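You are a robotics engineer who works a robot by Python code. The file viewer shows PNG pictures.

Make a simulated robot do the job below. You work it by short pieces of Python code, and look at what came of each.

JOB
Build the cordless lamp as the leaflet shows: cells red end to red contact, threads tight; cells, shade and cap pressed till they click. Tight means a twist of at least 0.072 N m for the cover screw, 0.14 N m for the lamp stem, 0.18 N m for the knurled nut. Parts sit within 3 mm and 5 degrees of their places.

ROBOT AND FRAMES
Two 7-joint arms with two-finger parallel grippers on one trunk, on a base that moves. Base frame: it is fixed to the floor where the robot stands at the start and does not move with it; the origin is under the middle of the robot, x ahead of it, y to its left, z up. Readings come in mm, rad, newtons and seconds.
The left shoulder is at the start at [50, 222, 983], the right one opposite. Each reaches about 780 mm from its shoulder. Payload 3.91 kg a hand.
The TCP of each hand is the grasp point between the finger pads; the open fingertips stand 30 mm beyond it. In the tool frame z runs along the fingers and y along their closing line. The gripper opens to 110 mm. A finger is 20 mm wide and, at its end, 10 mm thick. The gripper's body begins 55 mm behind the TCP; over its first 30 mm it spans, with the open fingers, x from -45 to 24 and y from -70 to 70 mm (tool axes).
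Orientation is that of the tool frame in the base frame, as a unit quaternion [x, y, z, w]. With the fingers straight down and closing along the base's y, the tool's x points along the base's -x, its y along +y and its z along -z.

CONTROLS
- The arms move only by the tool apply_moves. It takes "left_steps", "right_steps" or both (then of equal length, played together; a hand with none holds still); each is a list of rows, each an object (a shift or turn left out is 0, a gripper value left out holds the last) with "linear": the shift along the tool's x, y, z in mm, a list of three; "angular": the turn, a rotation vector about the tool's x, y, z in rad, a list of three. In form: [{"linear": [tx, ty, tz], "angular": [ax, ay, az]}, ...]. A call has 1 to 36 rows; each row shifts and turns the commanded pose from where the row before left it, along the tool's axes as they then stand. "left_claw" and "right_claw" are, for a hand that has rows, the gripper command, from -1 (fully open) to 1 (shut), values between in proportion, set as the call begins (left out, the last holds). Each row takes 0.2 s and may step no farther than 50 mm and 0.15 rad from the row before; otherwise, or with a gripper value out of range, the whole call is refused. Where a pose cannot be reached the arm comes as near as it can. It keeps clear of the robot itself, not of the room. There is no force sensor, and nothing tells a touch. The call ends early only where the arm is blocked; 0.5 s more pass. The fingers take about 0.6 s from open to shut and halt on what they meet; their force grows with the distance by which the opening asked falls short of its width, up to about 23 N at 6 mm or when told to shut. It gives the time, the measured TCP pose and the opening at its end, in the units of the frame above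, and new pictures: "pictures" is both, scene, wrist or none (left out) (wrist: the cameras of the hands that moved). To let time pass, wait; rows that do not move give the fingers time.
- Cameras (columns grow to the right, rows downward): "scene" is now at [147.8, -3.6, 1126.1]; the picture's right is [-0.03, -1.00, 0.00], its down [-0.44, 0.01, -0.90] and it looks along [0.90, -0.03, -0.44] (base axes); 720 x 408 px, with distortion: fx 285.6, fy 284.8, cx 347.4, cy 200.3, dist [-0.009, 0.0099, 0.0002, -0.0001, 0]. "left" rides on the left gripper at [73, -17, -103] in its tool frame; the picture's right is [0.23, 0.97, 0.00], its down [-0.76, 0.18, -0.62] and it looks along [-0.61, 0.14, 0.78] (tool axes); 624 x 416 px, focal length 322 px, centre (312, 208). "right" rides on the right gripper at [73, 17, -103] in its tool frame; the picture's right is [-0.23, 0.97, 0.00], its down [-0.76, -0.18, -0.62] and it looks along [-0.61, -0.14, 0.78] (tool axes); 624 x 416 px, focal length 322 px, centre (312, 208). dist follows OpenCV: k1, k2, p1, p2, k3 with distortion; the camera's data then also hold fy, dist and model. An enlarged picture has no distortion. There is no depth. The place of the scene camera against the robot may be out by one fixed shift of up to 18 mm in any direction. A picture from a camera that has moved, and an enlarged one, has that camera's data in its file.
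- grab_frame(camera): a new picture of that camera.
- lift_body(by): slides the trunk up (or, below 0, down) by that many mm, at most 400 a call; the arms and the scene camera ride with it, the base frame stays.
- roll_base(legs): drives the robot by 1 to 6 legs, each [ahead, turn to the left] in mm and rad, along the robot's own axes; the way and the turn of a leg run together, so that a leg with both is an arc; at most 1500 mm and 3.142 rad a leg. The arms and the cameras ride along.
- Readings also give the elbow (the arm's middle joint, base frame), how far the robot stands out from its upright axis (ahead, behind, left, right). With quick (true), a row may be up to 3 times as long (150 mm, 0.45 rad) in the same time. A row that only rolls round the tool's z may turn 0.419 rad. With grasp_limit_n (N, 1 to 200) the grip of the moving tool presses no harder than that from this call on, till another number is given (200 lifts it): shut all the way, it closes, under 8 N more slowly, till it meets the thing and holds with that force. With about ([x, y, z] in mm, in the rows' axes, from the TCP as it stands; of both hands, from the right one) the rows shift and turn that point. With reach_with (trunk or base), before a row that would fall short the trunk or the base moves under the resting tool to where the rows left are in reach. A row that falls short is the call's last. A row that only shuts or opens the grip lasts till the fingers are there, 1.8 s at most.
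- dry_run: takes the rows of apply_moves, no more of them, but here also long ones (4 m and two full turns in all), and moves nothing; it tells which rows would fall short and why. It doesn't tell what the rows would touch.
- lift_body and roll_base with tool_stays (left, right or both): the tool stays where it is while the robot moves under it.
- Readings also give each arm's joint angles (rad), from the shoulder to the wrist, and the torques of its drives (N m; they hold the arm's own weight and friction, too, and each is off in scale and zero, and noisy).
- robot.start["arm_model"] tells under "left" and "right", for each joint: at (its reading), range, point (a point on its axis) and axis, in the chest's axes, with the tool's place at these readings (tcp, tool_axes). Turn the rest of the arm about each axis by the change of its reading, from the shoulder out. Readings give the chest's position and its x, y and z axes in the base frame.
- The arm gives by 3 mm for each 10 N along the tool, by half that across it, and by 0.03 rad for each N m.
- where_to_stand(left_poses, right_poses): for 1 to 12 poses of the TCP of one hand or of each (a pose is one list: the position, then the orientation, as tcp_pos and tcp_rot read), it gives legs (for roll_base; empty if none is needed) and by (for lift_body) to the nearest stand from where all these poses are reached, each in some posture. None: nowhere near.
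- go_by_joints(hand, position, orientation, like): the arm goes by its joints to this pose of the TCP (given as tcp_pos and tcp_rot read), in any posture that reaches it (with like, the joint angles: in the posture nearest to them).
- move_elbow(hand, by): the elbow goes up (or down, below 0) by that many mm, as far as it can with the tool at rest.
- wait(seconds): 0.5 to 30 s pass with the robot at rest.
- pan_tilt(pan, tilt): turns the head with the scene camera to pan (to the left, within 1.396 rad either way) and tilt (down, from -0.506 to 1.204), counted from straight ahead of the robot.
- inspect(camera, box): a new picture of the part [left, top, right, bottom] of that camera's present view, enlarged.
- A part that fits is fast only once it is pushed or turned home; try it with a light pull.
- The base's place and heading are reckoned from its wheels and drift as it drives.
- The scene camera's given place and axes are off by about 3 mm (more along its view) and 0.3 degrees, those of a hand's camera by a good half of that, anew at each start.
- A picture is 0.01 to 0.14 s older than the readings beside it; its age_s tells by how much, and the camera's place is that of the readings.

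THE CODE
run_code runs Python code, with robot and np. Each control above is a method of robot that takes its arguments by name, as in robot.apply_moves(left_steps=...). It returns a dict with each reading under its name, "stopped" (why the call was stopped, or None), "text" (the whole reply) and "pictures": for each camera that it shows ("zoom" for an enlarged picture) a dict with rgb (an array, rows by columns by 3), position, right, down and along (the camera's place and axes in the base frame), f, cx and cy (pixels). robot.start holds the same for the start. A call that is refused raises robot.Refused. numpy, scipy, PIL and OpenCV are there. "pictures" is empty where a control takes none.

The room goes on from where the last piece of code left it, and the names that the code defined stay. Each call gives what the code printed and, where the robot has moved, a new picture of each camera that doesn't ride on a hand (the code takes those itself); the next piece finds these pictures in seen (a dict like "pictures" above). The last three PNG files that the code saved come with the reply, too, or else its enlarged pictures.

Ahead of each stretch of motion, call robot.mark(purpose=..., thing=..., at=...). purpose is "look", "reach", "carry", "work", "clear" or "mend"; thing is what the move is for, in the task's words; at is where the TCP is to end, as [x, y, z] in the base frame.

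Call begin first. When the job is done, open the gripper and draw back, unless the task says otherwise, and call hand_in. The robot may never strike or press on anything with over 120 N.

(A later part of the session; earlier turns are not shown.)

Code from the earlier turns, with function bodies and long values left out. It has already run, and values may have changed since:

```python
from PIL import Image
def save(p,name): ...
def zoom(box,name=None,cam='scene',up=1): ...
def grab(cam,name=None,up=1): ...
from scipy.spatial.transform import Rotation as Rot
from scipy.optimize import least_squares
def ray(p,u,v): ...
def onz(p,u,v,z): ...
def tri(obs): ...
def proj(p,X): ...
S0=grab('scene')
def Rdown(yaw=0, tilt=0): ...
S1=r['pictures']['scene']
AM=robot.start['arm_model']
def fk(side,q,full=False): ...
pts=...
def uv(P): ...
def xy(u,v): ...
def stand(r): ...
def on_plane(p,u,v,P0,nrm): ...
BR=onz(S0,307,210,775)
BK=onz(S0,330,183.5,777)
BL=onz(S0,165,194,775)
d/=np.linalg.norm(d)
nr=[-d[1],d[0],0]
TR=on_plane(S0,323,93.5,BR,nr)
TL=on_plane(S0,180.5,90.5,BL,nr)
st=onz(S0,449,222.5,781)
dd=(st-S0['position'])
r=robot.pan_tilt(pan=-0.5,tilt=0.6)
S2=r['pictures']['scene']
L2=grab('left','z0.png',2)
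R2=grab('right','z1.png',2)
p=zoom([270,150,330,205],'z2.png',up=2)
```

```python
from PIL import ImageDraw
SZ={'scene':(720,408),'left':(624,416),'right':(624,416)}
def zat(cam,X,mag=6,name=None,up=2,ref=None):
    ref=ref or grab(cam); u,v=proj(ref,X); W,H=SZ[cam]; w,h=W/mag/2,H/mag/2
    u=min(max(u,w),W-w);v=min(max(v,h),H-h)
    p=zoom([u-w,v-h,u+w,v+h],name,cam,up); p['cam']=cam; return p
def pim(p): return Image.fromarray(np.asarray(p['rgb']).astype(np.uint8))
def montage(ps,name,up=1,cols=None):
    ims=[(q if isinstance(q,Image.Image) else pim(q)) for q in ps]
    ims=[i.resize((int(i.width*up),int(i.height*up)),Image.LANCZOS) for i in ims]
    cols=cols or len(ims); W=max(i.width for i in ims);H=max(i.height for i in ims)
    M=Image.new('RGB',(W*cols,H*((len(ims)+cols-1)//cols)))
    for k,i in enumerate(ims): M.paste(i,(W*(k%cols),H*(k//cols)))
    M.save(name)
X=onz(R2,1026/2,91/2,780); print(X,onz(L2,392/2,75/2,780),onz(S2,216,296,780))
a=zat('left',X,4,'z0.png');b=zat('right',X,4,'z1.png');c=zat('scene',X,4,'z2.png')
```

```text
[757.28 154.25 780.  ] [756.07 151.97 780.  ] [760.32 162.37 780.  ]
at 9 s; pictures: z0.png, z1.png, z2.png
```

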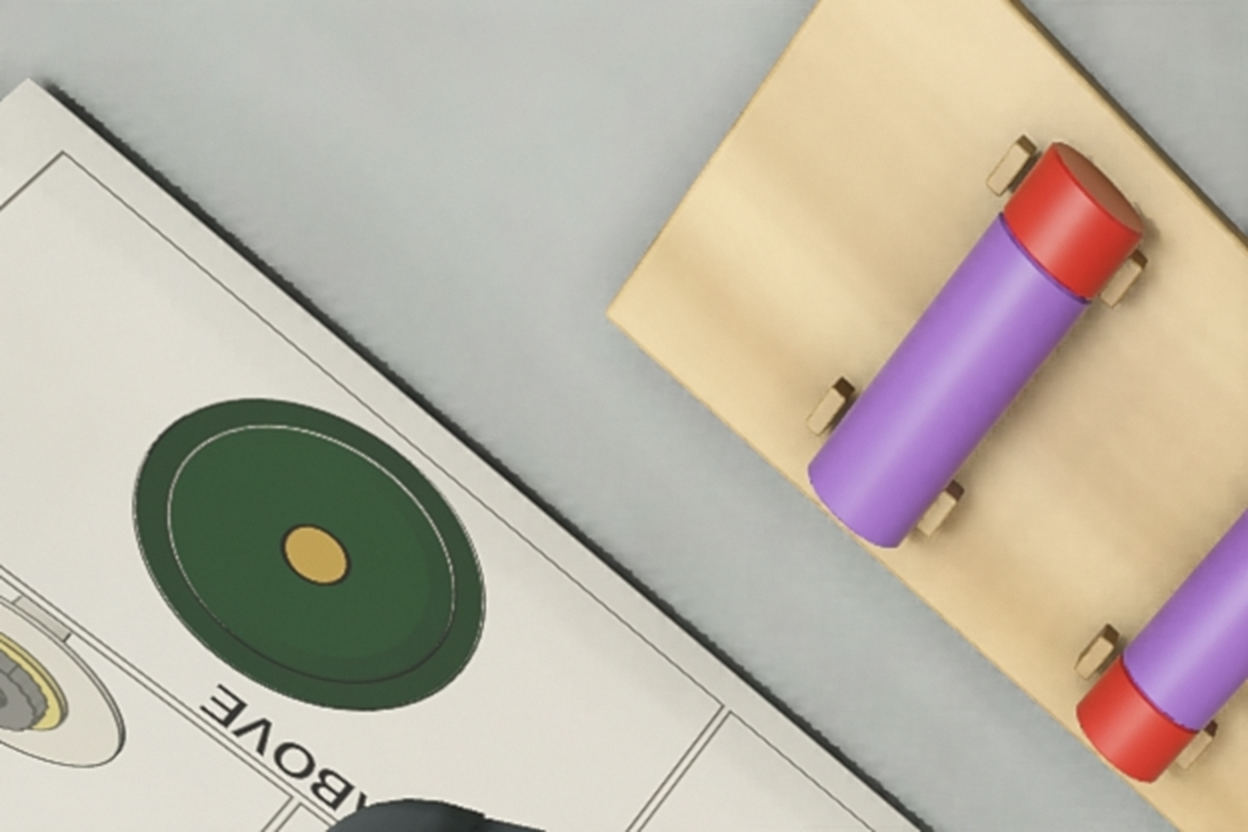

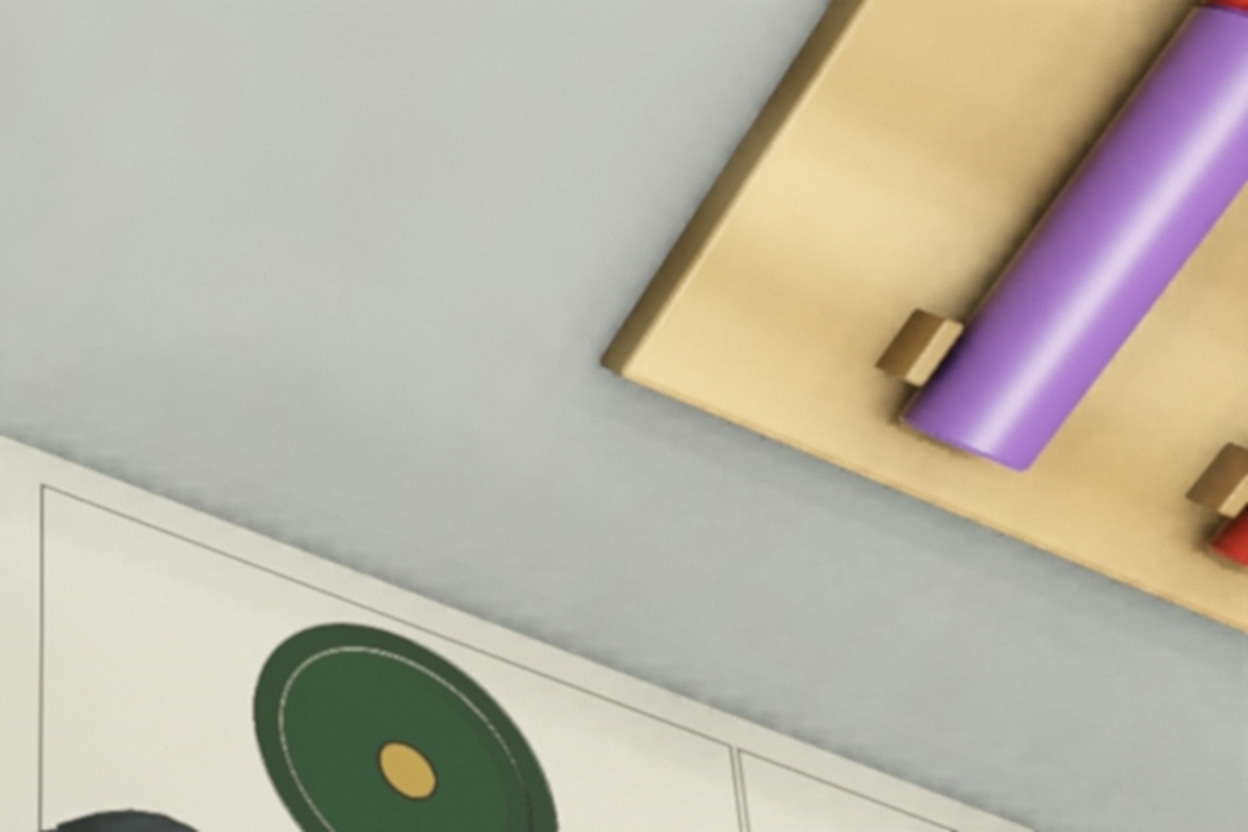

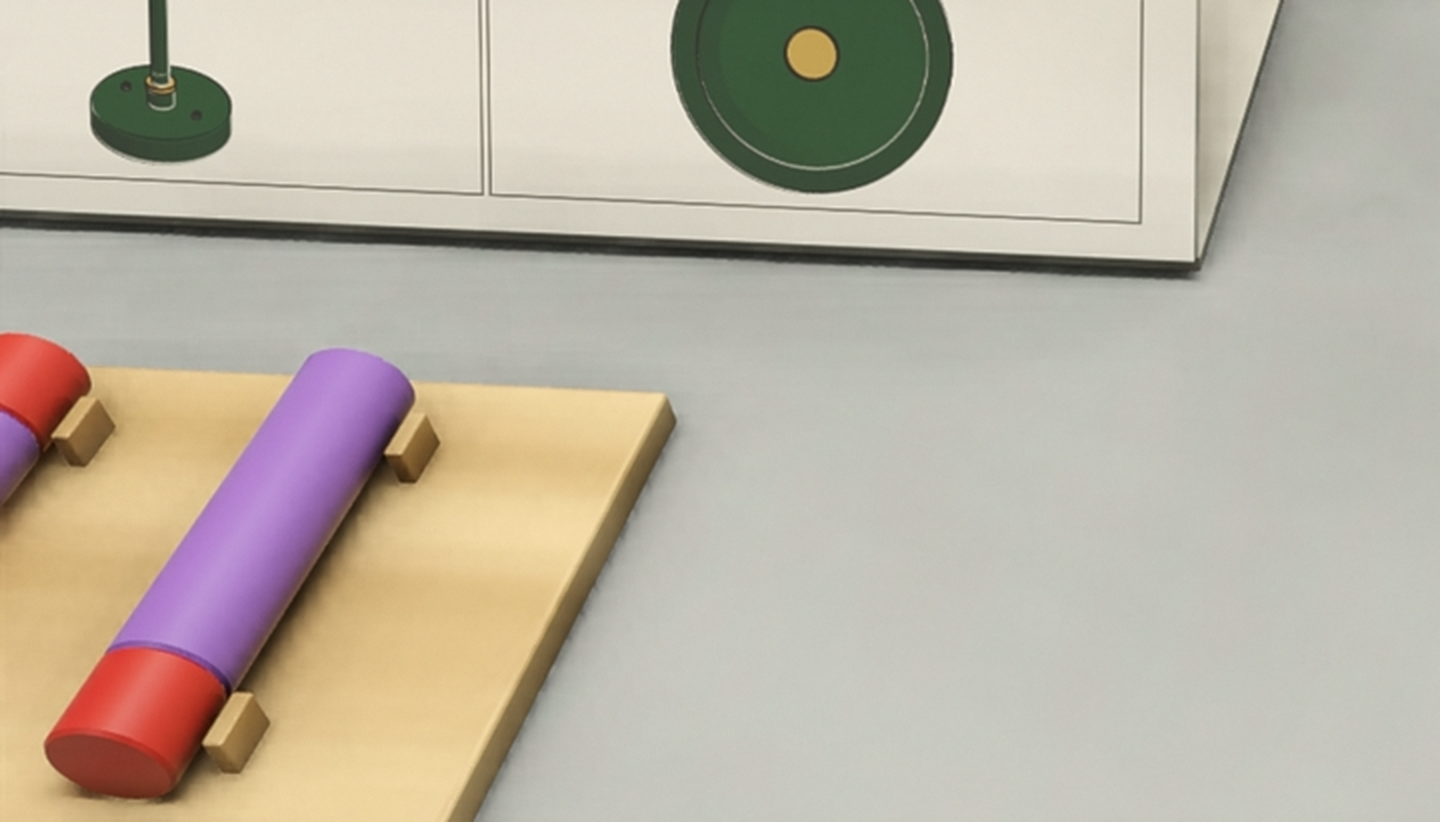

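```python
F=[((607,314),(626,375),(666,394)),((63,152),(42,485),(1141,223)),((315.5,554),(407,770),(811.5,53)),((723,706),(731,746),(490,194))]
for l,r_,s in F:
    X,e=tri([(a,l[0]/2,l[1]/2),(b,r_[0]/2,r_[1]/2)])
    o,d=ray(c,s[0]/2,s[1]/2); M=np.eye(3)-np.outer(d,d)
    print(X,e,'scene miss',M@(X-o))
X,e=tri([(a,607/2,314/2),(b,626/2,375/2)])
print('board bottom',on_plane(b,601/2,362/2,X,[X[0]-b['position'][0],X[1]-b['position'][1],0]))
for nm,(u,v,z) in {'w1':(628,87,786),'w2':(215,267,786),'collar':(246,396,786),'shadeknob':(523,453,820),'drvhole':(374,124,800),'foot':(730,369,777)}.items():
    X=onz(R2,u/2,v/2,z);print(nm,X,uv(X))
a1=zat('right',[1040,60,780],6,'z0.png')
a2=zat('right',[1015,-135,800],5,'z1.png')
a3=zat('scene',[1015,-135,800],6,'z2.png')
```

```text
[757.52 152.59 784.23] [0.36, 0.36] scene miss [ 0.59 -8.61 -2.77]
[775.37  73.73 788.15] [0.27, 0.27] scene miss [-0.33 -8.14 -1.41]
[804.63 127.79 812.64] [0.12, 0.12] scene miss [-0.12 -8.74 -3.04]
[806.49 189.13 787.95] [0.02, 0.02] scene miss [ 0.62 -8.86 -3.8 ]
board bottom [757.7  152.54 777.14]
w1 [766.19 -70.69 786.  ] [271.3  137.92]
w2 [ 888.67 -336.55  786.  ] [460.76 -85.22]
collar [ 995.72 -349.2   786.  ] [567.26 -68.61]
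shadeknob [1011.89 -135.27  820.  ] [525.32 141.79]
drvhole [ 789.53 -210.23  800.  ] [331.31   9.8 ]
foot [957.01  17.55 777.  ] [431.37 274.23]
at 9 s; pictures: z0.png, z1.png, z2.png
```

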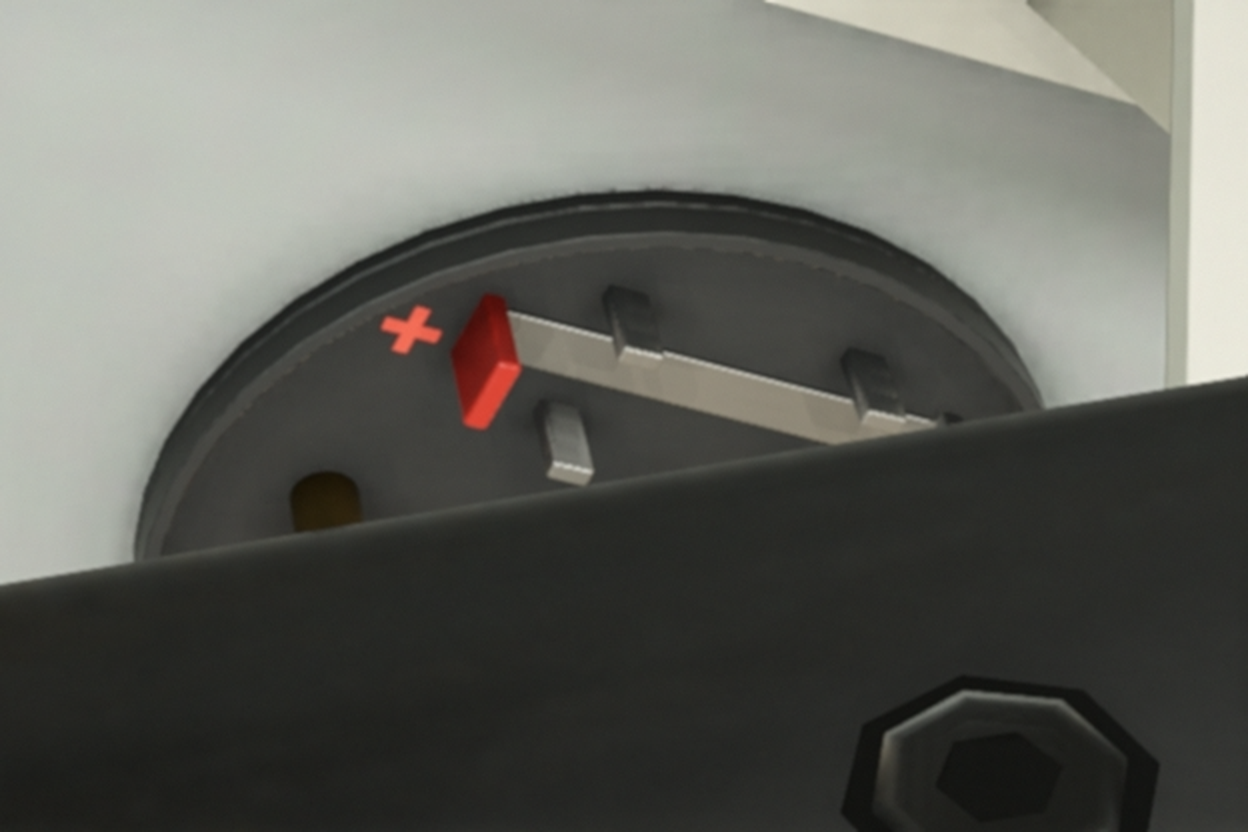

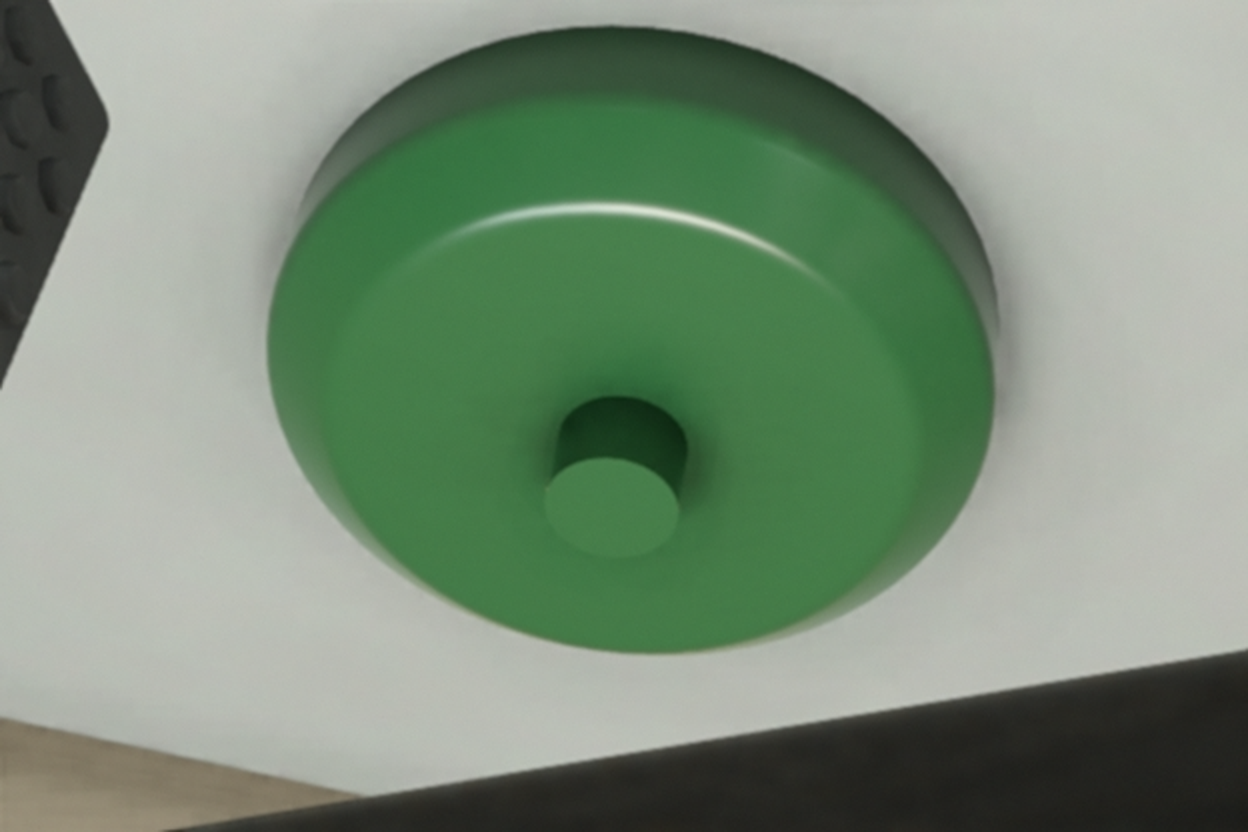

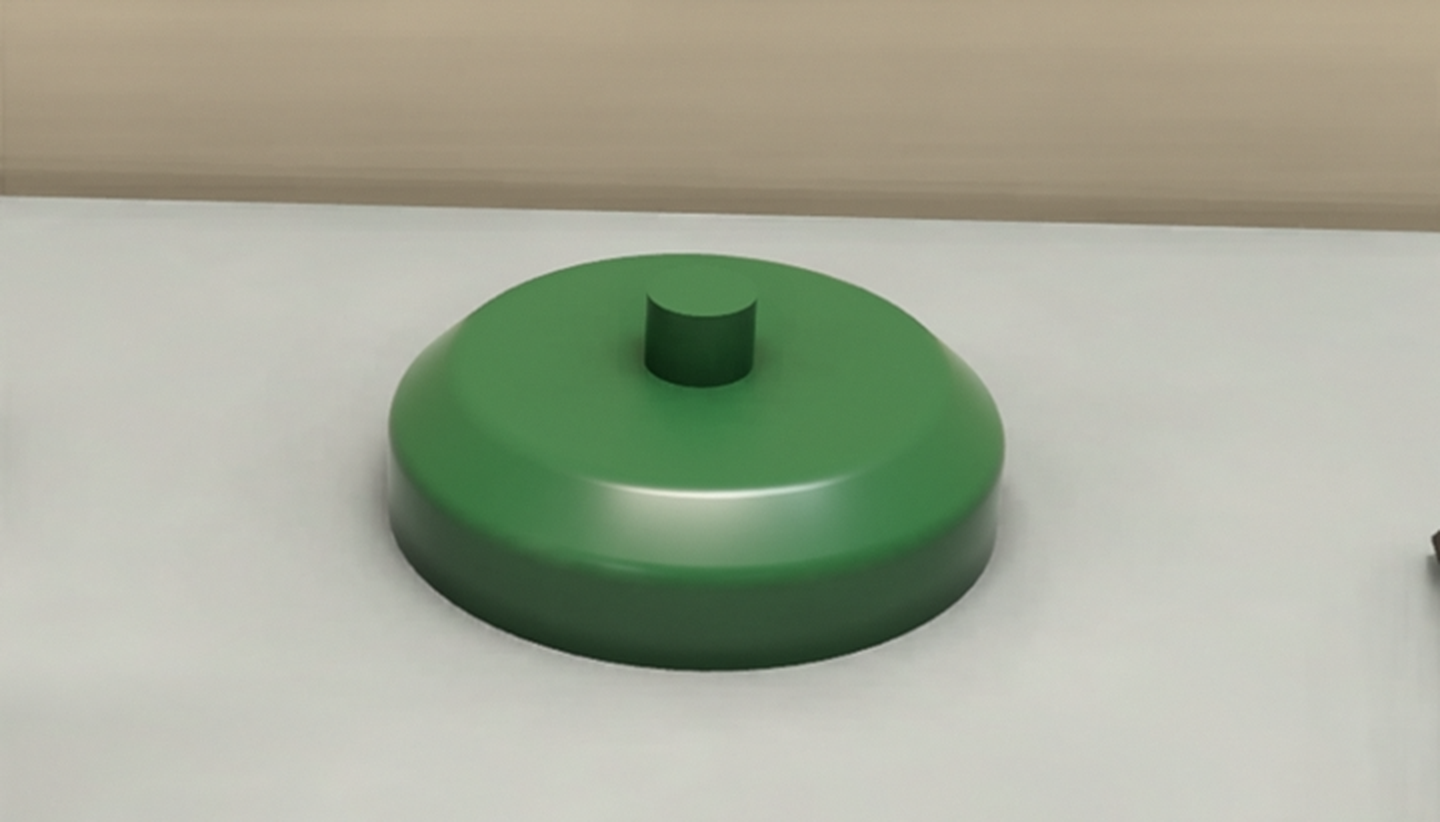

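```python
def circ(p,uvs,z,s=2,r=None):
    P=np.array([onz(p,u/s,v/s,z)[:2] for u,v in uvs])
    A=np.c_[2*P,np.ones(len(P))];x=np.linalg.lstsq(A,(P**2).sum(1),rcond=None)[0];c=x[:2];R=np.sqrt(x[2]+c@c)
    if r is None:
        f=least_squares(lambda k:np.linalg.norm(P-k[:2],axis=1)-k[2],[*c,R]);c=f.x[:2];R=f.x[2]
    else:
        f=least_squares(lambda k:np.linalg.norm(P-k,axis=1)-r,c);c=f.x;R=r
    return c,round(float(R),2),round(float(np.std(f.fun)),2)
TZ=777.
cb=circ(a1,[(1033,385),(950,290),(800,212),(650,191),(480,215),(300,305),(190,415),(140,510)],TZ);print(cb,uv(cb[0]))
print('shade',circ(a2,[(310,190),(400,90),(612,27),(800,70),(950,190),(995,290)],TZ))
print('strip',onz(a1,515/2,312/2,782),onz(a1,935/2,420/2,782))
# ---------- motion helpers
ST={}; CMD={}; GR={'left':-1.,'right':-1.}
def upd(r,reset=False):
    if 'left_tcp_pos' not in r: return r
    ST.update({k:v for k,v in r.items() if k not in('pictures',)})
    if reset or r.get('stopped'):
        for s in('left','right'): CMD[s]=meas(s)
    return r
def meas(s): return np.array(ST[s+'_tcp_pos'],float),Rot.from_quat(ST[s+'_tcp_rot'])
print({k:v for k,v in r.items() if k not in('pictures','text')})
upd(r,True)
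def claw(w): return float(np.clip(1-w/55.,-1,1))
def plan(start,wps,v=45.,w=0.13,blend=40.,n=None,ease=2.0):
    """smooth path through way points (pos,Rot); returns list of poses"""
    P=[start]+[(np.array(p,float),R) for p,R in wps]
    L=[max(np.linalg.norm(P[i+1][0]-P[i][0])/v,(P[i][1].inv()*P[i+1][1]).magnitude()/w,1e-6) for i in range(len(P)-1)]
    S=np.r_[0,np.cumsum(L)]
    def lin(s):
        i=min(np.searchsorted(S,s,side='right')-1,len(L)-1);f=(s-S[i])/L[i]
        return P[i][0]+(P[i+1][0]-P[i][0])*f,P[i][1]*Rot.from_rotvec((P[i][1].inv()*P[i+1][1]).as_rotvec()*f)
    def at(s):
        for i in range(1,len(P)-1):
            b=min(blend/v,0.45*L[i-1],0.45*L[i])
            if abs(s-S[i])<b:
                f=(s-S[i]+b)/(2*b);A=lin(S[i]-b);B=P[i];C=lin(S[i]+b)
                ra=(B[1].inv()*A[1]).as_rotvec();rc=(B[1].inv()*C[1]).as_rotvec()
                return (1-f)**2*A[0]+2*f*(1-f)*B[0]+f*f*C[0],B[1]*Rot.from_rotvec((1-f)**2*ra+f*f*rc)
        return lin(s)
    N=n or max(1,int(np.ceil(S[-1]+min(ease,S[-1]*0.7))))
    e=min(ease,N/2)
    k=np.arange(N)+0.5; wt=np.minimum(1,np.minimum(k,N-k)/max(e,1e-6)); wt=np.cumsum(wt)/wt.sum()*S[-1]
    return [at(min(s,S[-1])) for s in wt]
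def rows(start,poses):
    out=[];p,R=start
    for q,Q in poses:
        out.append({'linear':[float(x) for x in R.inv().apply(q-p)],'angular':[float(x) for x in (R.inv()*Q).as_rotvec()]});p,R=q,Q
    return out
def show(s):
    p,R=meas(s);c=CMD[s]
    print(s,'tcp',p,'err',p-c[0],'rot err(mrad)',(R*c[1].inv()).as_rotvec()*1000,'open',ST[s+'_opening'],'q',np.array(ST[s+'_joint angles']),'tau',np.array(ST[s+'_joint torques']),'elbow',np.array(ST[s+'_elbow']))
def run(paths,opens={},limit=None,quiet=False,**kw):
    N=max(len(v) for v in paths.values());rs={}
    for s,ps in paths.items():
        ps=list(ps)+[ps[-1]]*(N-len(ps)); rs[s]=(ps,rows(CMD[s],ps))
    for i in range(0,N,36):
        a=dict(kw)
        for s in rs:
            a[s+'_steps']=rs[s][1][i:i+36]
            if s in opens and opens[s] is not None: a[s+'_claw']=claw(opens[s])
        if limit is not None: a['grasp_limit_n']=limit
        r=robot.apply_moves(**a)
        for s in rs: CMD[s]=rs[s][0][min(i+36,N)-1]
        upd(r)
        extra=[k for k in r if k not in KN]
        if extra: print({k:r[k] for k in extra})
        if r['stopped']: print('STOPPED',r['stopped']); break
    if not quiet:
        for s in rs: show(s)
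    return r
KN=set(robot.start.keys())
def go(s,wps,open=None,limit=None,quiet=False,**k):
    return run({s:plan(CMD[s],wps,**k)},{s:open},limit,quiet)
def dry(s,wps,start=None,**k):
    ps=plan(CMD[s],wps,**k)
    if len(ps)>36: ps=plan(CMD[s],wps,**{**k,'n':36})
    r=robot.dry_run(**{s+'_steps':rows(CMD[s],ps)});print(len(ps),r['text'])
def grip(s,w,limit=None,n=1): return run({s:[CMD[s]]*n},{s:w},limit)
def chest():
    return np.array(ST['chest position']),np.array(ST['chest axes']).T
def iks(s,P,R,elbows=np.linspace(-np.pi,np.pi,73)):
    """all postures (by swivel angle) for a pose"""
    c,C=chest();Pl=C.T@(np.array(P)-c);Rl=C.T@R.as_matrix();rg=np.array(AM[s]['range']);out=[]
    rng=np.random.default_rng(0)
    for k in range(40):
        q0=rg[:,0]+rng.random(7)*(rg[:,1]-rg[:,0])
        def f(q):
            p,Rt=fk(s,q);return np.r_[p-Pl,200*Rot.from_matrix(Rt@Rl.T).as_rotvec()]
        z=least_squares(f,q0,bounds=(rg[:,0],rg[:,1]),max_nfev=40)
        if z.cost<0.1:
            pts_=fk(s,z.x,True)[2];out.append((z.x,C@pts_[3]+c))
    return sorted(out,key=lambda o:o[1][2])
```

```text
(array([1067.94,   60.94]), 65.16, 0.48) [526.55 345.85]
shade (array([1014.88, -134.26]), 56.43, 0.2)
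strip [1020.31   40.96  782.  ] [1036.66  102.46  782.  ]
{'stopped': None, 'clock': 9.4, 'left_tcp_pos': [670.9, 277.6, 1140.9], 'left_tcp_rot': [-0.141, 0.99, 0.0, 0.001], 'left_opening': 110.1, 'left_joint angles': [2.454, 0.431, -1.695, 1.292, -0.834, 2.011, -2.162], 'left_joint torques': [8.55, 0.31, 2.85, -1.65, -0.05, -0.08, 0.07], 'left_elbow': [465.0, 426.6, 1198.7], 'right_tcp_pos': [761.5, -73.0, 1077.2], 'right_tcp_rot': [-0.141, 0.99, 0.0, -0.001], 'right_opening': 110.1, 'right_joint angles': [-0.304, 2.491, 0.761, 1.632, -0.682, 1.707, -2.51], 'right_joint torques': [7.35, 4.5, 4.67, -3.86, -0.07, 0.04, -0.05], 'right_elbow': [579.7, -289.1, 1212.1], 'trunk travel left (down, up)': [-225.0, 257.0], 'robot x, y, heading': [335.4, 54.4, 0.286], 'stands out': [431.0, 293.0, 395.0, 467.0], 'chest position': [338.5, 48.7, 982.1], 'chest axes': [[0.9599, 0.2803, 0.0], [-0.2803, 0.9599, 0.0], [0.0, 0.0, 1.0]], 'head pan, tilt': [-0.497, 0.599]}
at 9 s; pictures: none, as the robot has not moved
```

```python
def T(u,v,z): return np.r_[xy(u,v),z]
Rb=Rdown(0.94,np.radians(45))
zb=Rb.apply([0,0,1])
Gb=np.array([1068,61,825.])-20*zb
pre=Gb-85*zb
print(Gb,pre,uv(pre))
w1_=(T(440,150,985),Rdown(0.7,np.radians(30)))
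dry('right',[w1_,(pre,Rb)],blend=80)
dry('right',[w1_,(pre,Rb),(Gb,Rb)],blend=80)
for q,e in iks('right',Gb,Rb)[::4]: print(q,e,uv(e))
```

```text
[1059.66   49.58  839.14] [1024.21    1.04  899.25] [500.54 276.39]
11 right hand would fall short: row 7, 8, 9, 10 (row 7: joint 1, 7 at its end (1 is at the shoulder); short by 13.0 mm and 0.035 rad; another posture of the arm reaches the last pose; with reach_with the robot looks for a place from which the rows are in reach)
13 right hand would fall short: row 7, 8, 9, 10, 11 (row 7: joint 1, 7 at its end (1 is at the shoulder); short by 13.0 mm and 0.035 rad; another posture of the arm reaches the last pose; with reach_with the robot looks for a place from which the rows are in reach)
[ 1.11 -0.02  0.29  0.95 -2.85  1.48  2.35] [712.62 -73.64 866.15] [220.5  120.68]
[ 1.3   0.51 -0.98  0.95  1.38 -1.05 -0.39] [ 735.97 -203.37  921.2 ] [277.87   2.  ]
[ 1.85 -0.25  2.27  0.95  1.8   1.07  1.63] [ 705.53  -14.59 1049.63] [197.79 175.65]
at 9 s; pictures: scene
```

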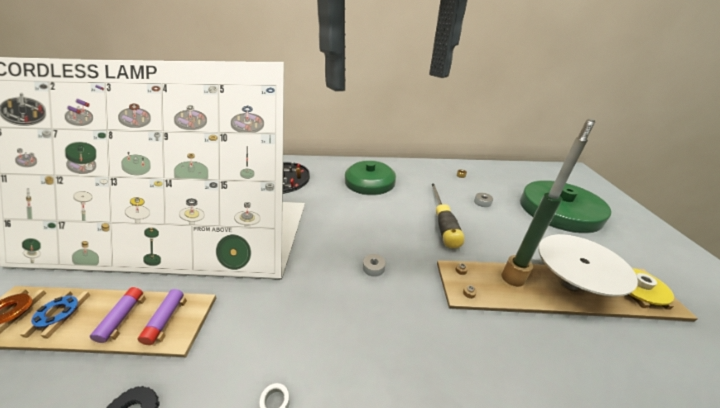

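```python
RG=np.array(AM['left']['range'])
def _Ry(a): c,s=np.cos(a),np.sin(a); return np.array([[c,0,s],[0,1,0],[-s,0,c]])
def wrap(a): return (a+np.pi)%(2*np.pi)-np.pi
def ika(side,P,R,psi,ch=None):
    """psi: swivel, 0 = elbow straight out to the side, >0 up. returns (list of q, elbow)"""
    s=1 if side=='left' else -1
    c,C=ch or chest();Pl=C.T@(np.array(P,float)-c);Rl=C.T@R.as_matrix()
    S=np.array([50,s*222.2,0]);W=Pl-190*Rl[:,2]-S;D=np.linalg.norm(W)
    e0=np.array([20,0,-297.65]);f0=np.array([-20,0,-288.05]);a,b=np.linalg.norm(e0),np.linalg.norm(f0)
    cg=(D*D-a*a-b*b)/(2*a*b)
    if abs(cg)>1: return [],None
    q4=np.arccos(cg)+np.arctan2(20,297.65)+np.arctan2(20,288.05)
    w0=e0+_Ry(-q4)@f0;wn=W/D
    out=s*np.cross([0,0,1],wn);out/=np.linalg.norm(out);upv=s*np.cross(wn,out)
    ed=np.cos(psi)*out+np.sin(psi)*upv
    w0n=w0/np.linalg.norm(w0);ep=e0-(e0@w0n)*w0n;ep/=np.linalg.norm(ep)
    R3=np.c_[wn,ed,np.cross(wn,ed)]@np.c_[w0n,ep,np.cross(w0n,ep)].T
    y,x,z=Rot.from_matrix(R3).as_euler('YXZ')
    sh=[(-y,s*x,s*z),(-(y+np.pi),s*(np.pi-x),s*(z+np.pi))]
    Rw=(R3@_Ry(-q4)).T@Rl@np.diag([-1,1,-1])
    z1,yy,z2=Rot.from_matrix(Rw).as_euler('ZYZ')
    wr=[(s*z1,-yy,s*z2),(s*(z1+np.pi),yy,s*(z2+np.pi))]
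    qs=[wrap(np.array([*p,q4,*w])) for p in sh for w in wr]
    return qs,C@(S+R3@e0)+c
def ok(q): return np.min(np.minimum(q-RG[:,0],RG[:,1]-q))
def posts(side,P,R,ch=None,psis=np.arange(-1.2,1.61,0.4)):
    for psi in psis:
        qs,e=ika(side,P,R,psi,ch)
        if not qs: print('out of reach');return
        print(round(psi,1),'elb',np.round(np.r_[uv(e),e[2]]),' | '.join(str(q) for q in qs if ok(q)>0))
print('check');posts('right',*meas('right'),psis=[0.8,0.9,1.0])
print('pre');posts('right',pre,Rb)
print('grasp');posts('right',Gb,Rb)
print('place');posts('right',T(190,160,840),Rb)
print('vert at A');posts('right',T(190,160,840),Rdown(0.1))
print('vert top at A');posts('right',T(190,160,1050),Rdown(0.1))
```

```text
check
0.8 elb [ 118. -110. 1236.] 
0.9 elb [ 103. -101. 1246.] 
1.0 elb [  88.  -91. 1255.] 
pre
-1.2 elb [259.  18. 866.] [ 1.07  0.38 -0.21  1.24  0.88 -1.55 -0.44] | [ 1.07  0.38 -0.21  1.24 -2.26  1.55  2.7 ]
-0.8 elb [274. -31. 899.] [ 1.17  0.59 -0.59  1.24  1.19 -1.35 -0.32] | [ 1.17  0.59 -0.59  1.24 -1.95  1.35  2.82]
-0.4 elb [281. -65. 949.] [ 1.38  0.75 -1.05  1.24  1.49 -1.12 -0.26] | [ 1.38  0.75 -1.05  1.24 -1.65  1.12  2.88]
0.0 elb [ 279.  -78. 1008.] [ 1.69  0.8  -1.6   1.24  1.83 -0.89 -0.29] | [ 1.69  0.8  -1.6   1.24 -1.31  0.89  2.86]
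0.4 elb [ 269.  -69. 1068.] [ 1.99  0.74 -2.14  1.24  2.27 -0.68 -0.44] | [ 1.99  0.74 -2.14  1.24 -0.88  0.68  2.7 ] | [-1.15  2.41  1.    1.24  2.27 -0.68 -0.44] | [-1.15  2.41  1.    1.24 -0.88  0.68  2.7 ]
0.8 elb [ 252.  -39. 1118.] 
1.2 elb [ 231.    8. 1150.] 
1.6 elb [ 209.   64. 1161.] 
grasp
-1.2 elb [252.  55. 870.] [ 1.11  0.26 -0.28  0.95  0.82 -1.33 -0.54] | [ 1.11  0.26 -0.28  0.95 -2.32  1.33  2.6 ]
-0.8 elb [269.  20. 895.] [ 1.19  0.42 -0.67  0.95  1.14 -1.17 -0.43] | [ 1.19  0.42 -0.67  0.95 -2.    1.17  2.71]
-0.4 elb [280.  -3. 933.] [ 1.35  0.54 -1.1   0.95  1.48 -1.   -0.38] | [ 1.35  0.54 -1.1   0.95 -1.67  1.    2.76]
0.0 elb [285. -11. 978.] [ 1.55  0.58 -1.57  0.95  1.84 -0.81 -0.4 ] | [ 1.55  0.58 -1.57  0.95 -1.3   0.81  2.74]
0.4 elb [ 282.   -2. 1023.] [ 1.76  0.54 -2.04  0.95  2.3  -0.65 -0.53] | [ 1.76  0.54 -2.04  0.95 -0.84  0.65  2.61]
0.8 elb [ 271.   21. 1061.] [ 1.92  0.42 -2.47  0.95 -0.26  0.55  2.33]
1.2 elb [ 255.   56. 1086.] 
1.6 elb [ 236.   97. 1093.] 
place
-1.2 elb [105. -89. 716.] 
-0.8 elb [ 141. -176.  776.] 
-0.4 elb [ 167. -233.  868.] 
0.0 elb [ 180. -252.  977.] 
0.4 elb [ 177. -230. 1087.] 
0.8 elb [ 158. -169. 1179.] 
1.2 elb [ 128.  -80. 1239.] 
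1.6 elb [  90.   23. 1258.] 
vert at A
-1.2 elb [189.  33. 771.] 
-0.8 elb [240. -37. 825.] 
-0.4 elb [269. -90. 909.] [ 1.17  0.81 -0.93  2.29  1.58 -2.    1.58] | [ 1.17  0.81 -0.93  2.29 -1.56  2.   -1.56]
0.0 elb [ 270. -117. 1008.] [ 1.7   0.93 -1.52  2.29  1.73 -1.64  1.55] | [ 1.7   0.93 -1.52  2.29 -1.41  1.64 -1.59]
0.4 elb [ 243. -113. 1107.] [ 2.25  0.84 -2.13  2.29  1.9  -1.28  1.46] | [ 2.25  0.84 -2.13  2.29 -1.25  1.28 -1.68] | [-0.89  2.3   1.01  2.29  1.9  -1.28  1.46] | [-0.89  2.3   1.01  2.29 -1.25  1.28 -1.68]
0.8 elb [ 193.  -80. 1190.] [ 2.6   0.59 -2.54  2.29  2.13 -0.94  1.28] | [ 2.6   0.59 -2.54  2.29 -1.01  0.94 -1.86] | [-0.55  2.55  0.6   2.29  2.13 -0.94  1.28] | [-0.55  2.55  0.6   2.29 -1.01  0.94 -1.86]
1.2 elb [ 128.  -23. 1245.] 
1.6 elb [  58.   50. 1262.] 
vert top at A
-1.2 elb [254. 108. 963.] 
-0.8 elb [280.  30. 999.] 
-0.4 elb [ 276.  -42. 1052.] 
0.0 elb [ 244.  -95. 1116.] [ 2.19  0.78 -1.4   1.89  2.23 -1.97  1.47] | [ 2.19  0.78 -1.4   1.89 -0.91  1.97 -1.67] | [-0.95  2.36  1.75  1.89  2.23 -1.97  1.47] | [-0.95  2.36  1.75  1.89 -0.91  1.97 -1.67]
0.4 elb [ 188. -122. 1180.] [ 2.63  0.75 -1.95  1.89  2.39 -1.73  1.24] | [ 2.63  0.75 -1.95  1.89 -0.75  1.73 -1.9 ] | [-0.51  2.39  1.19  1.89  2.39 -1.73  1.24] | [-0.51  2.39  1.19  1.89 -0.75  1.73 -1.9 ]
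0.8 elb [ 116. -119. 1234.] [ 2.97  0.57 -2.4   1.89  2.61 -1.53  0.98] | [ 2.97  0.57 -2.4   1.89 -0.53  1.53 -2.17]
1.2 elb [  41.  -86. 1269.] 
1.6 elb [ -26.  -27. 1280.]
at 9 s; pictures: none, as the robot has not moved
```

```python
robot.mark(purpose='look',thing='gap between the body and the table',at=list(meas('right')[0]))
r=upd(robot.pan_tilt(pan=-0.3,tilt=1.2))
S3=r['pictures']['scene']; print(S3['position'])
p=zoom([0,0,720,408],'z2.png',up=2)
```

```text
[ 439.    58.9 1059.9]
at 11 s; pictures: scene, z2.png
```

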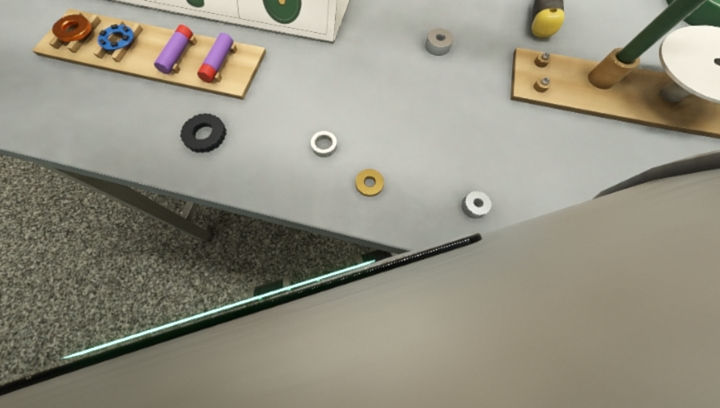

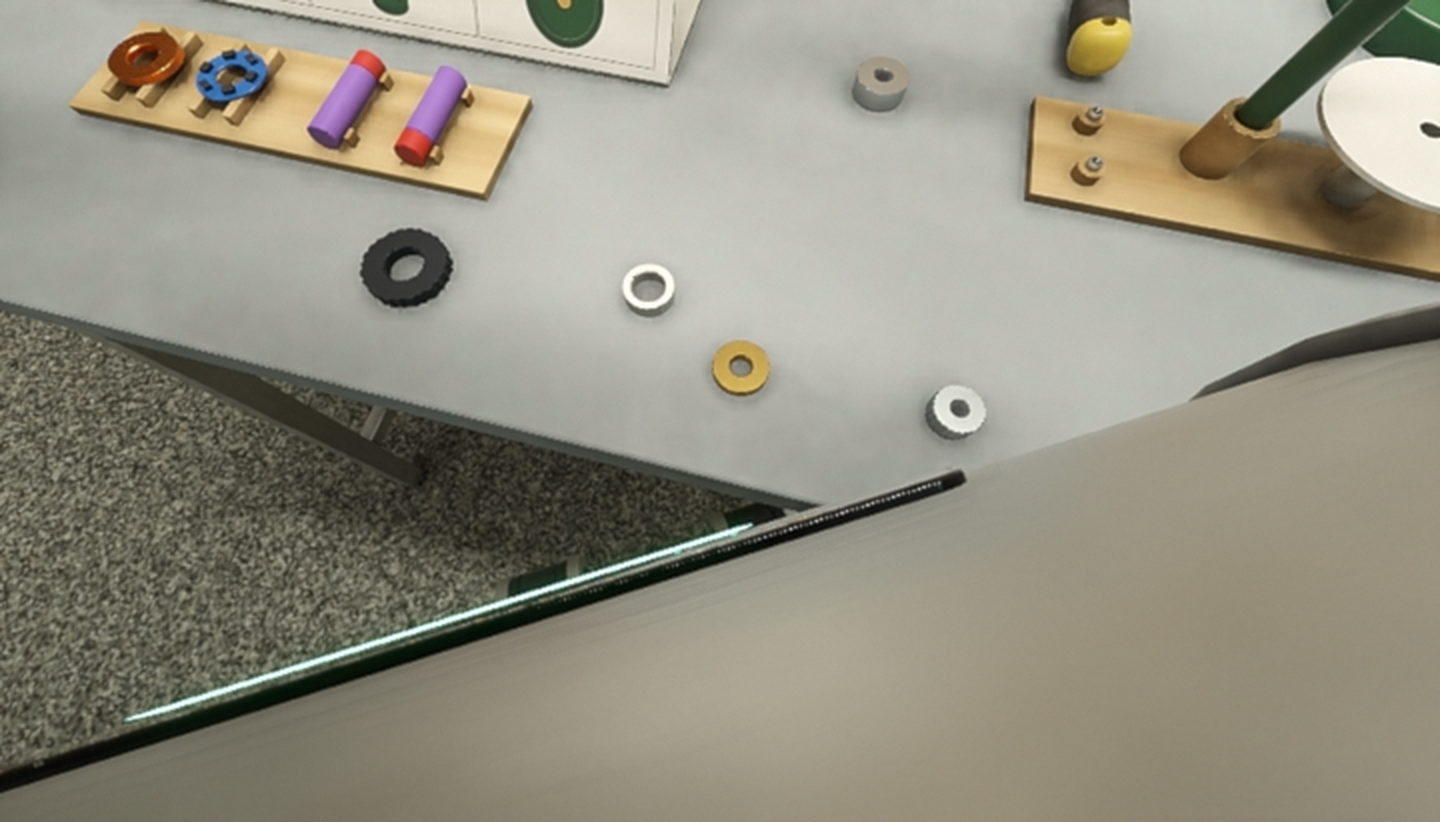

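```python
def torobot(p,x,y,h):
    R=Rot.from_euler('z',-h);q=dict(p);q['position']=R.apply(p['position']-np.array([x,y,0]))
    for k in('right','down','along'):q[k]=R.apply(p[k])
    return q
s1=torobot(S1,-2.7,1.6,0.002);s3=torobot(S3,335.4,54.4,0.286)
k3=zoom([235,245,405,305],'z0.png',up=2);k3r=torobot(k3,335.4,54.4,0.286)
for z in (350,450,550,650): print(z,onz(s1,543/2,677/2,z),onz(s1,603/2,677/2,z),'|',onz(s3,509/2,578/2,z),onz(s3,566/2,562/2,z))
for z in (777,850,950,1000): print(z,onz(s3,700/2,545/2,z),onz(s3,960/2,476/2,z),onz(s3,1195/2,397/2,z))
```

```text
350 [208.17 172.32 350.  ] [207.96 103.31 350.  ] | [212.57 171.87 350.  ] [210.44 102.96 350.  ]
450 [196.27 148.25 450.  ] [196.09  88.78 450.  ] | [196.8  144.15 450.  ] [194.98  84.94 450.  ]
550 [184.37 124.18 550.  ] [184.22  74.24 550.  ] | [181.04 116.43 550.  ] [179.51  66.93 550.  ]
650 [172.47 100.12 650.  ] [172.35  59.7  650.  ] | [165.28  88.71 650.  ] [164.05  48.92 650.  ]
777 [132.9  -37.63 777.  ] [ 126.19 -173.52  777.  ] [ 127.85 -312.89  777.  ]
850 [124.58 -34.35 850.  ] [ 119.6  -135.17  850.  ] [ 120.83 -238.58  850.  ]
950 [113.18 -29.85 950.  ] [110.58 -82.64 950.  ] [ 111.22 -136.78  950.  ]
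1000 [ 107.49  -27.6  1000.  ] [ 106.07  -56.38 1000.  ] [ 106.42  -85.89 1000.  ]
at 11 s; pictures: z0.png
```

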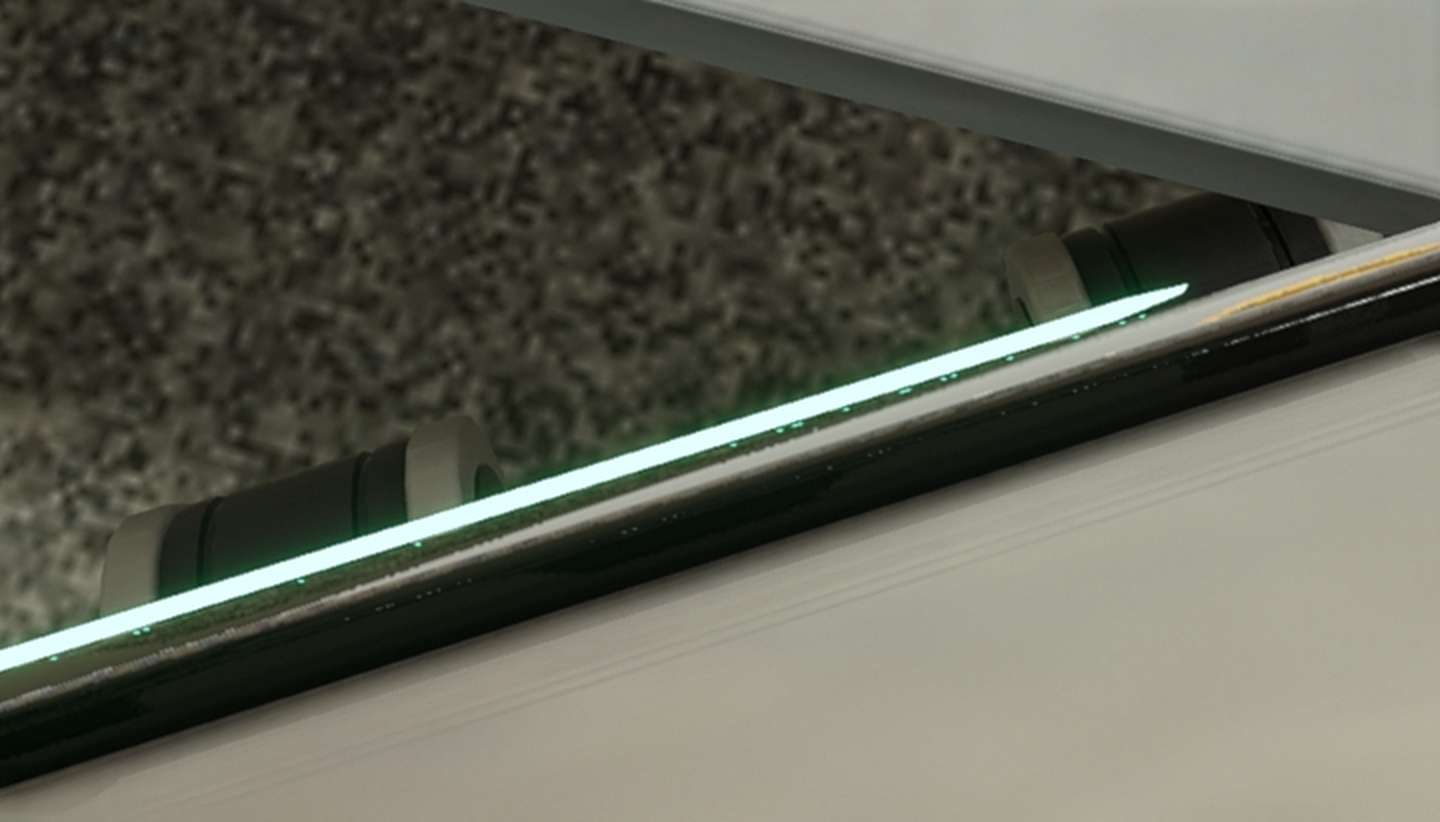

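```python
robot.mark(purpose='reach',thing='lamp base plate',at=[float(x) for x in Gb])
r=upd(robot.lift_body(by=130),True); print(r['text'])
r=upd(robot.pan_tilt(pan=-0.45,tilt=0.75))
S4=r['pictures']['scene']
Rm=Rdown(0.5,np.radians(20));Pm=T(340,120,1160)
print('mid');posts('right',Pm,Rm)
print('pre');posts('right',pre,Rb)
print('grasp');posts('right',Gb,Rb)
```

```text
clock: 13.0
left_tcp_pos: [671.3, 276.6, 1271.7]
left_tcp_rot: [-0.142, 0.99, 0.0, 0.001]
left_opening: 110.1
left_joint angles: [2.452, 0.433, -1.695, 1.295, -0.836, 2.009, -2.159]
left_joint torques: [8.94, -0.14, 2.98, -1.83, 0.01, 0.03, 0.01]
left_elbow: [465.4, 431.8, 1325.9]
right_tcp_pos: [763.0, -71.9, 1206.0]
right_tcp_rot: [-0.141, 0.99, 0.0, -0.001]
right_opening: 110.1
right_joint angles: [-0.307, 2.489, 0.764, 1.634, -0.686, 1.707, -2.508]
right_joint torques: [7.88, 5.03, 5.08, -4.1, 0.06, 0.13, -0.12]
right_elbow: [581.6, -288.9, 1341.5]
trunk travel left (down, up): [-355.0, 127.0]
robot x, y, heading: [335.4, 54.4, 0.286]
stands out: [431.0, 293.0, 396.0, 467.0]
chest position: [339.6, 48.0, 1112.8]
chest axes: [[0.9599, 0.2803, -0.0001], [-0.2803, 0.9599, 0.0], [0.0001, 0.0, 1.0]]
head pan, tilt: [-0.3, 1.201]
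mid
-1.2 elb [ 282.  -12. 1063.] 
-0.8 elb [ 279.  -90. 1102.] 
-0.4 elb [ 255. -149. 1160.] [ 1.8   1.03 -1.06  1.81  1.67 -1.94  0.59] | [ 1.8   1.03 -1.06  1.81 -1.47  1.94 -2.55]
0.0 elb [ 214. -181. 1230.] [ 2.43  1.07 -1.86  1.81  1.9  -1.62  0.52] | [ 2.43  1.07 -1.86  1.81 -1.24  1.62 -2.62] | [-0.72  2.07  1.28  1.81  1.9  -1.62  0.52] | [-0.72  2.07  1.28  1.81 -1.24  1.62 -2.62]
0.4 elb [ 162. -180. 1299.] [ 2.88  0.89 -2.5   1.81  2.15 -1.34  0.38] | [ 2.88  0.89 -2.5   1.81 -0.99  1.34 -2.76] | [-0.26  2.25  0.64  1.81  2.15 -1.34  0.38] | [-0.26  2.25  0.64  1.81 -0.99  1.34 -2.76]
0.8 elb [ 108. -146. 1358.] [-0.07  2.53  0.26  1.81  2.48 -1.1   0.15] | [-0.07  2.53  0.26  1.81 -0.66  1.1  -2.99]
1.2 elb [  60.  -85. 1396.] 
1.6 elb [  25.   -6. 1408.] 
pre
-1.2 elb [225.   6. 933.] [ 0.81  0.35 -0.17  1.22  0.84 -1.33 -0.58] | [ 0.81  0.35 -0.17  1.22 -2.3   1.33  2.56]
-0.8 elb [247. -40. 965.] [ 0.9   0.56 -0.54  1.22  1.12 -1.14 -0.44] | [ 0.9   0.56 -0.54  1.22 -2.02  1.14  2.7 ]
-0.4 elb [ 266.  -69. 1014.] [ 1.09  0.72 -0.99  1.22  1.41 -0.92 -0.36] | [ 1.09  0.72 -0.99  1.22 -1.74  0.92  2.78]
0.0 elb [ 279.  -76. 1072.] [ 1.38  0.79 -1.53  1.22  1.73 -0.69 -0.36] | [ 1.38  0.79 -1.53  1.22 -1.41  0.69  2.78]
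0.4 elb [ 284.  -62. 1130.] [ 1.69  0.74 -2.07  1.22  2.19 -0.47 -0.52] | [ 1.69  0.74 -2.07  1.22 -0.95  0.47  2.62]
0.8 elb [ 279.  -28. 1179.] [ 1.9   0.59 -2.53  1.22 -0.16  0.35  2.12]
1.2 elb [ 266.   21. 1211.] 
1.6 elb [ 247.   77. 1221.] 
grasp
-1.2 elb [231.  53. 957.] [ 0.94  0.23 -0.28  0.79  0.85 -1.07 -0.73] | [ 0.94  0.23 -0.28  0.79 -2.29  1.07  2.42]
-0.8 elb [249.  27. 977.] [ 1.01  0.36 -0.67  0.79  1.17 -0.93 -0.63] | [ 1.01  0.36 -0.67  0.79 -1.97  0.93  2.51]
-0.4 elb [ 265.   11. 1007.] [ 1.14  0.46 -1.09  0.79  1.51 -0.78 -0.58] | [ 1.14  0.46 -1.09  0.79 -1.63  0.78  2.56]
0.0 elb [ 276.    9. 1042.] [ 1.3   0.49 -1.54  0.79  1.9  -0.63 -0.61] | [ 1.3   0.49 -1.54  0.79 -1.24  0.63  2.53]
0.4 elb [ 281.   19. 1077.] [ 1.47  0.47 -1.99  0.79  2.41 -0.5  -0.77] | [ 1.47  0.47 -1.99  0.79 -0.74  0.5   2.37]
0.8 elb [ 279.   41. 1107.] [ 1.6   0.38 -2.41  0.79 -0.08  0.44  2.05]
1.2 elb [ 270.   72. 1126.] 
1.6 elb [ 256.  106. 1133.]
at 14 s; pictures: scene
```

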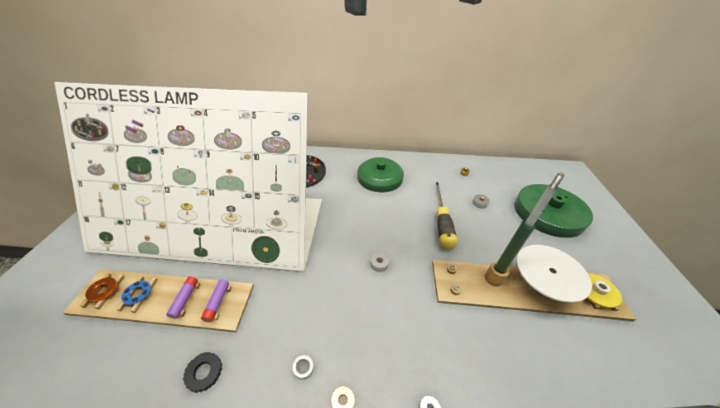

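```python
def like(side,P,R,psi,br='B'):
    qs,e=ika(side,P,R,psi)
    c=[q for q in qs if abs(q[1])<1.57 and (q[5]<0)==(br=='B')]
    return c[0]
def goj(side,P,R,q):
    r=upd(robot.go_by_joints(hand=side,position=[float(x) for x in P],orientation=[float(x) for x in R.as_quat()],like=[float(x) for x in q]))
    if r['stopped']: print(r['stopped'])
    else: CMD[side]=(np.array(P,float),R)
    show(side);return r
Pm=T(390,130,1150);Rm=Rdown(0.6,np.radians(25))
q=like('right',Pm,Rm,0.35);print(q,ok(q))
try:
    r=goj('right',Pm,Rm,q);print(r['clock'])
except robot.Refused as e: print('refused',e)
R5=grab('right','z0.png',2)
```

```text
[ 2.74  0.92 -2.45  1.69  2.1  -1.24  0.2 ] 0.1186985569448038
right tcp [ 877.4 -110.9 1149.5] err [-0.98 -0.66 -0.5 ] rot err(mrad) [-0.62  1.53  0.84] open 110.1 q [ 2.6   0.99 -2.24  1.69  1.99 -1.34  0.25] tau [ 8.56 -6.15  6.78 -2.65 -0.12  0.32 -0.1 ] elbow [ 616.  -349.9 1253.5]
20.4
at 20 s; pictures: scene, z0.png
```

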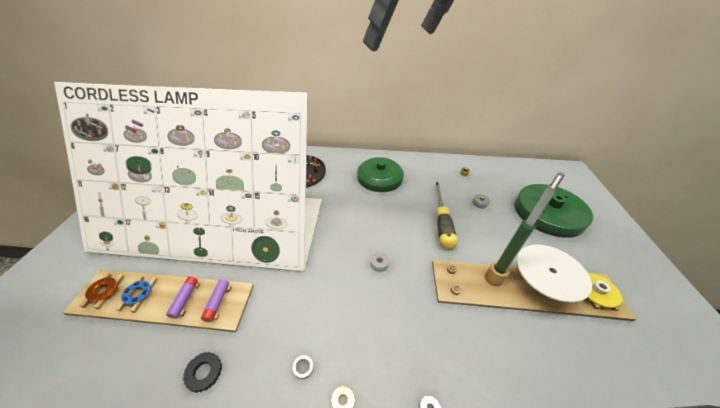

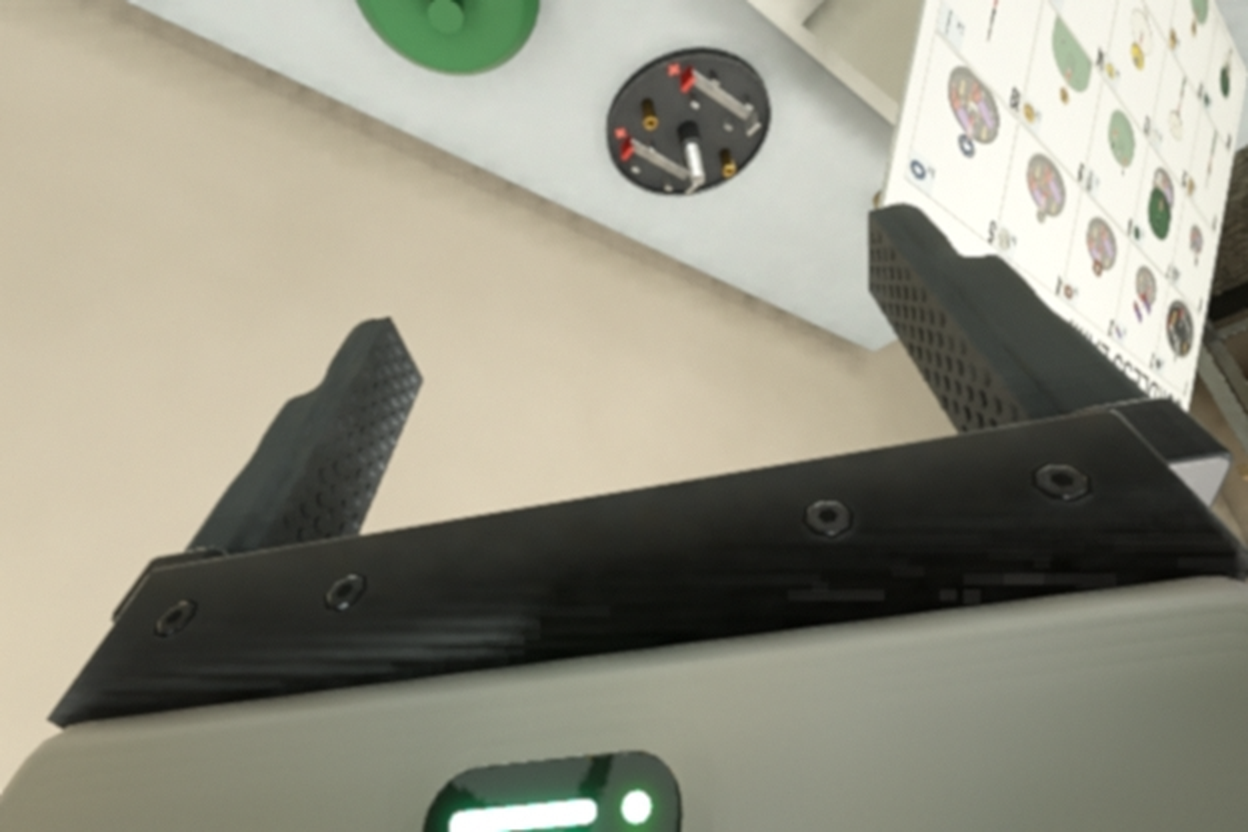

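```python
X=onz(R5,878/2,198/2,790);print(X,uv(X))
b1=zat('right',X,6,'z0.png',ref=R5)
b2=zat('right',[1068,61,800],4.5,'z1.png',ref=R5)
def psi_of(side):
    P,R=meas(side);e=np.array(ST[side+'_elbow'])
    ps=np.linspace(-2,2,201);d=[np.linalg.norm(ika(side,P,R,p)[1]-e) for p in ps];return round(ps[int(np.argmin(d))],2),round(min(d),1)
print(psi_of('right'),psi_of('left'))
```

```text
[1074.77  258.95  790.  ] [479.89 538.39]
(np.float64(0.18), np.float64(6.5)) (np.float64(0.32), np.float64(2.4))
at 20 s; pictures: z0.png, z1.png
```

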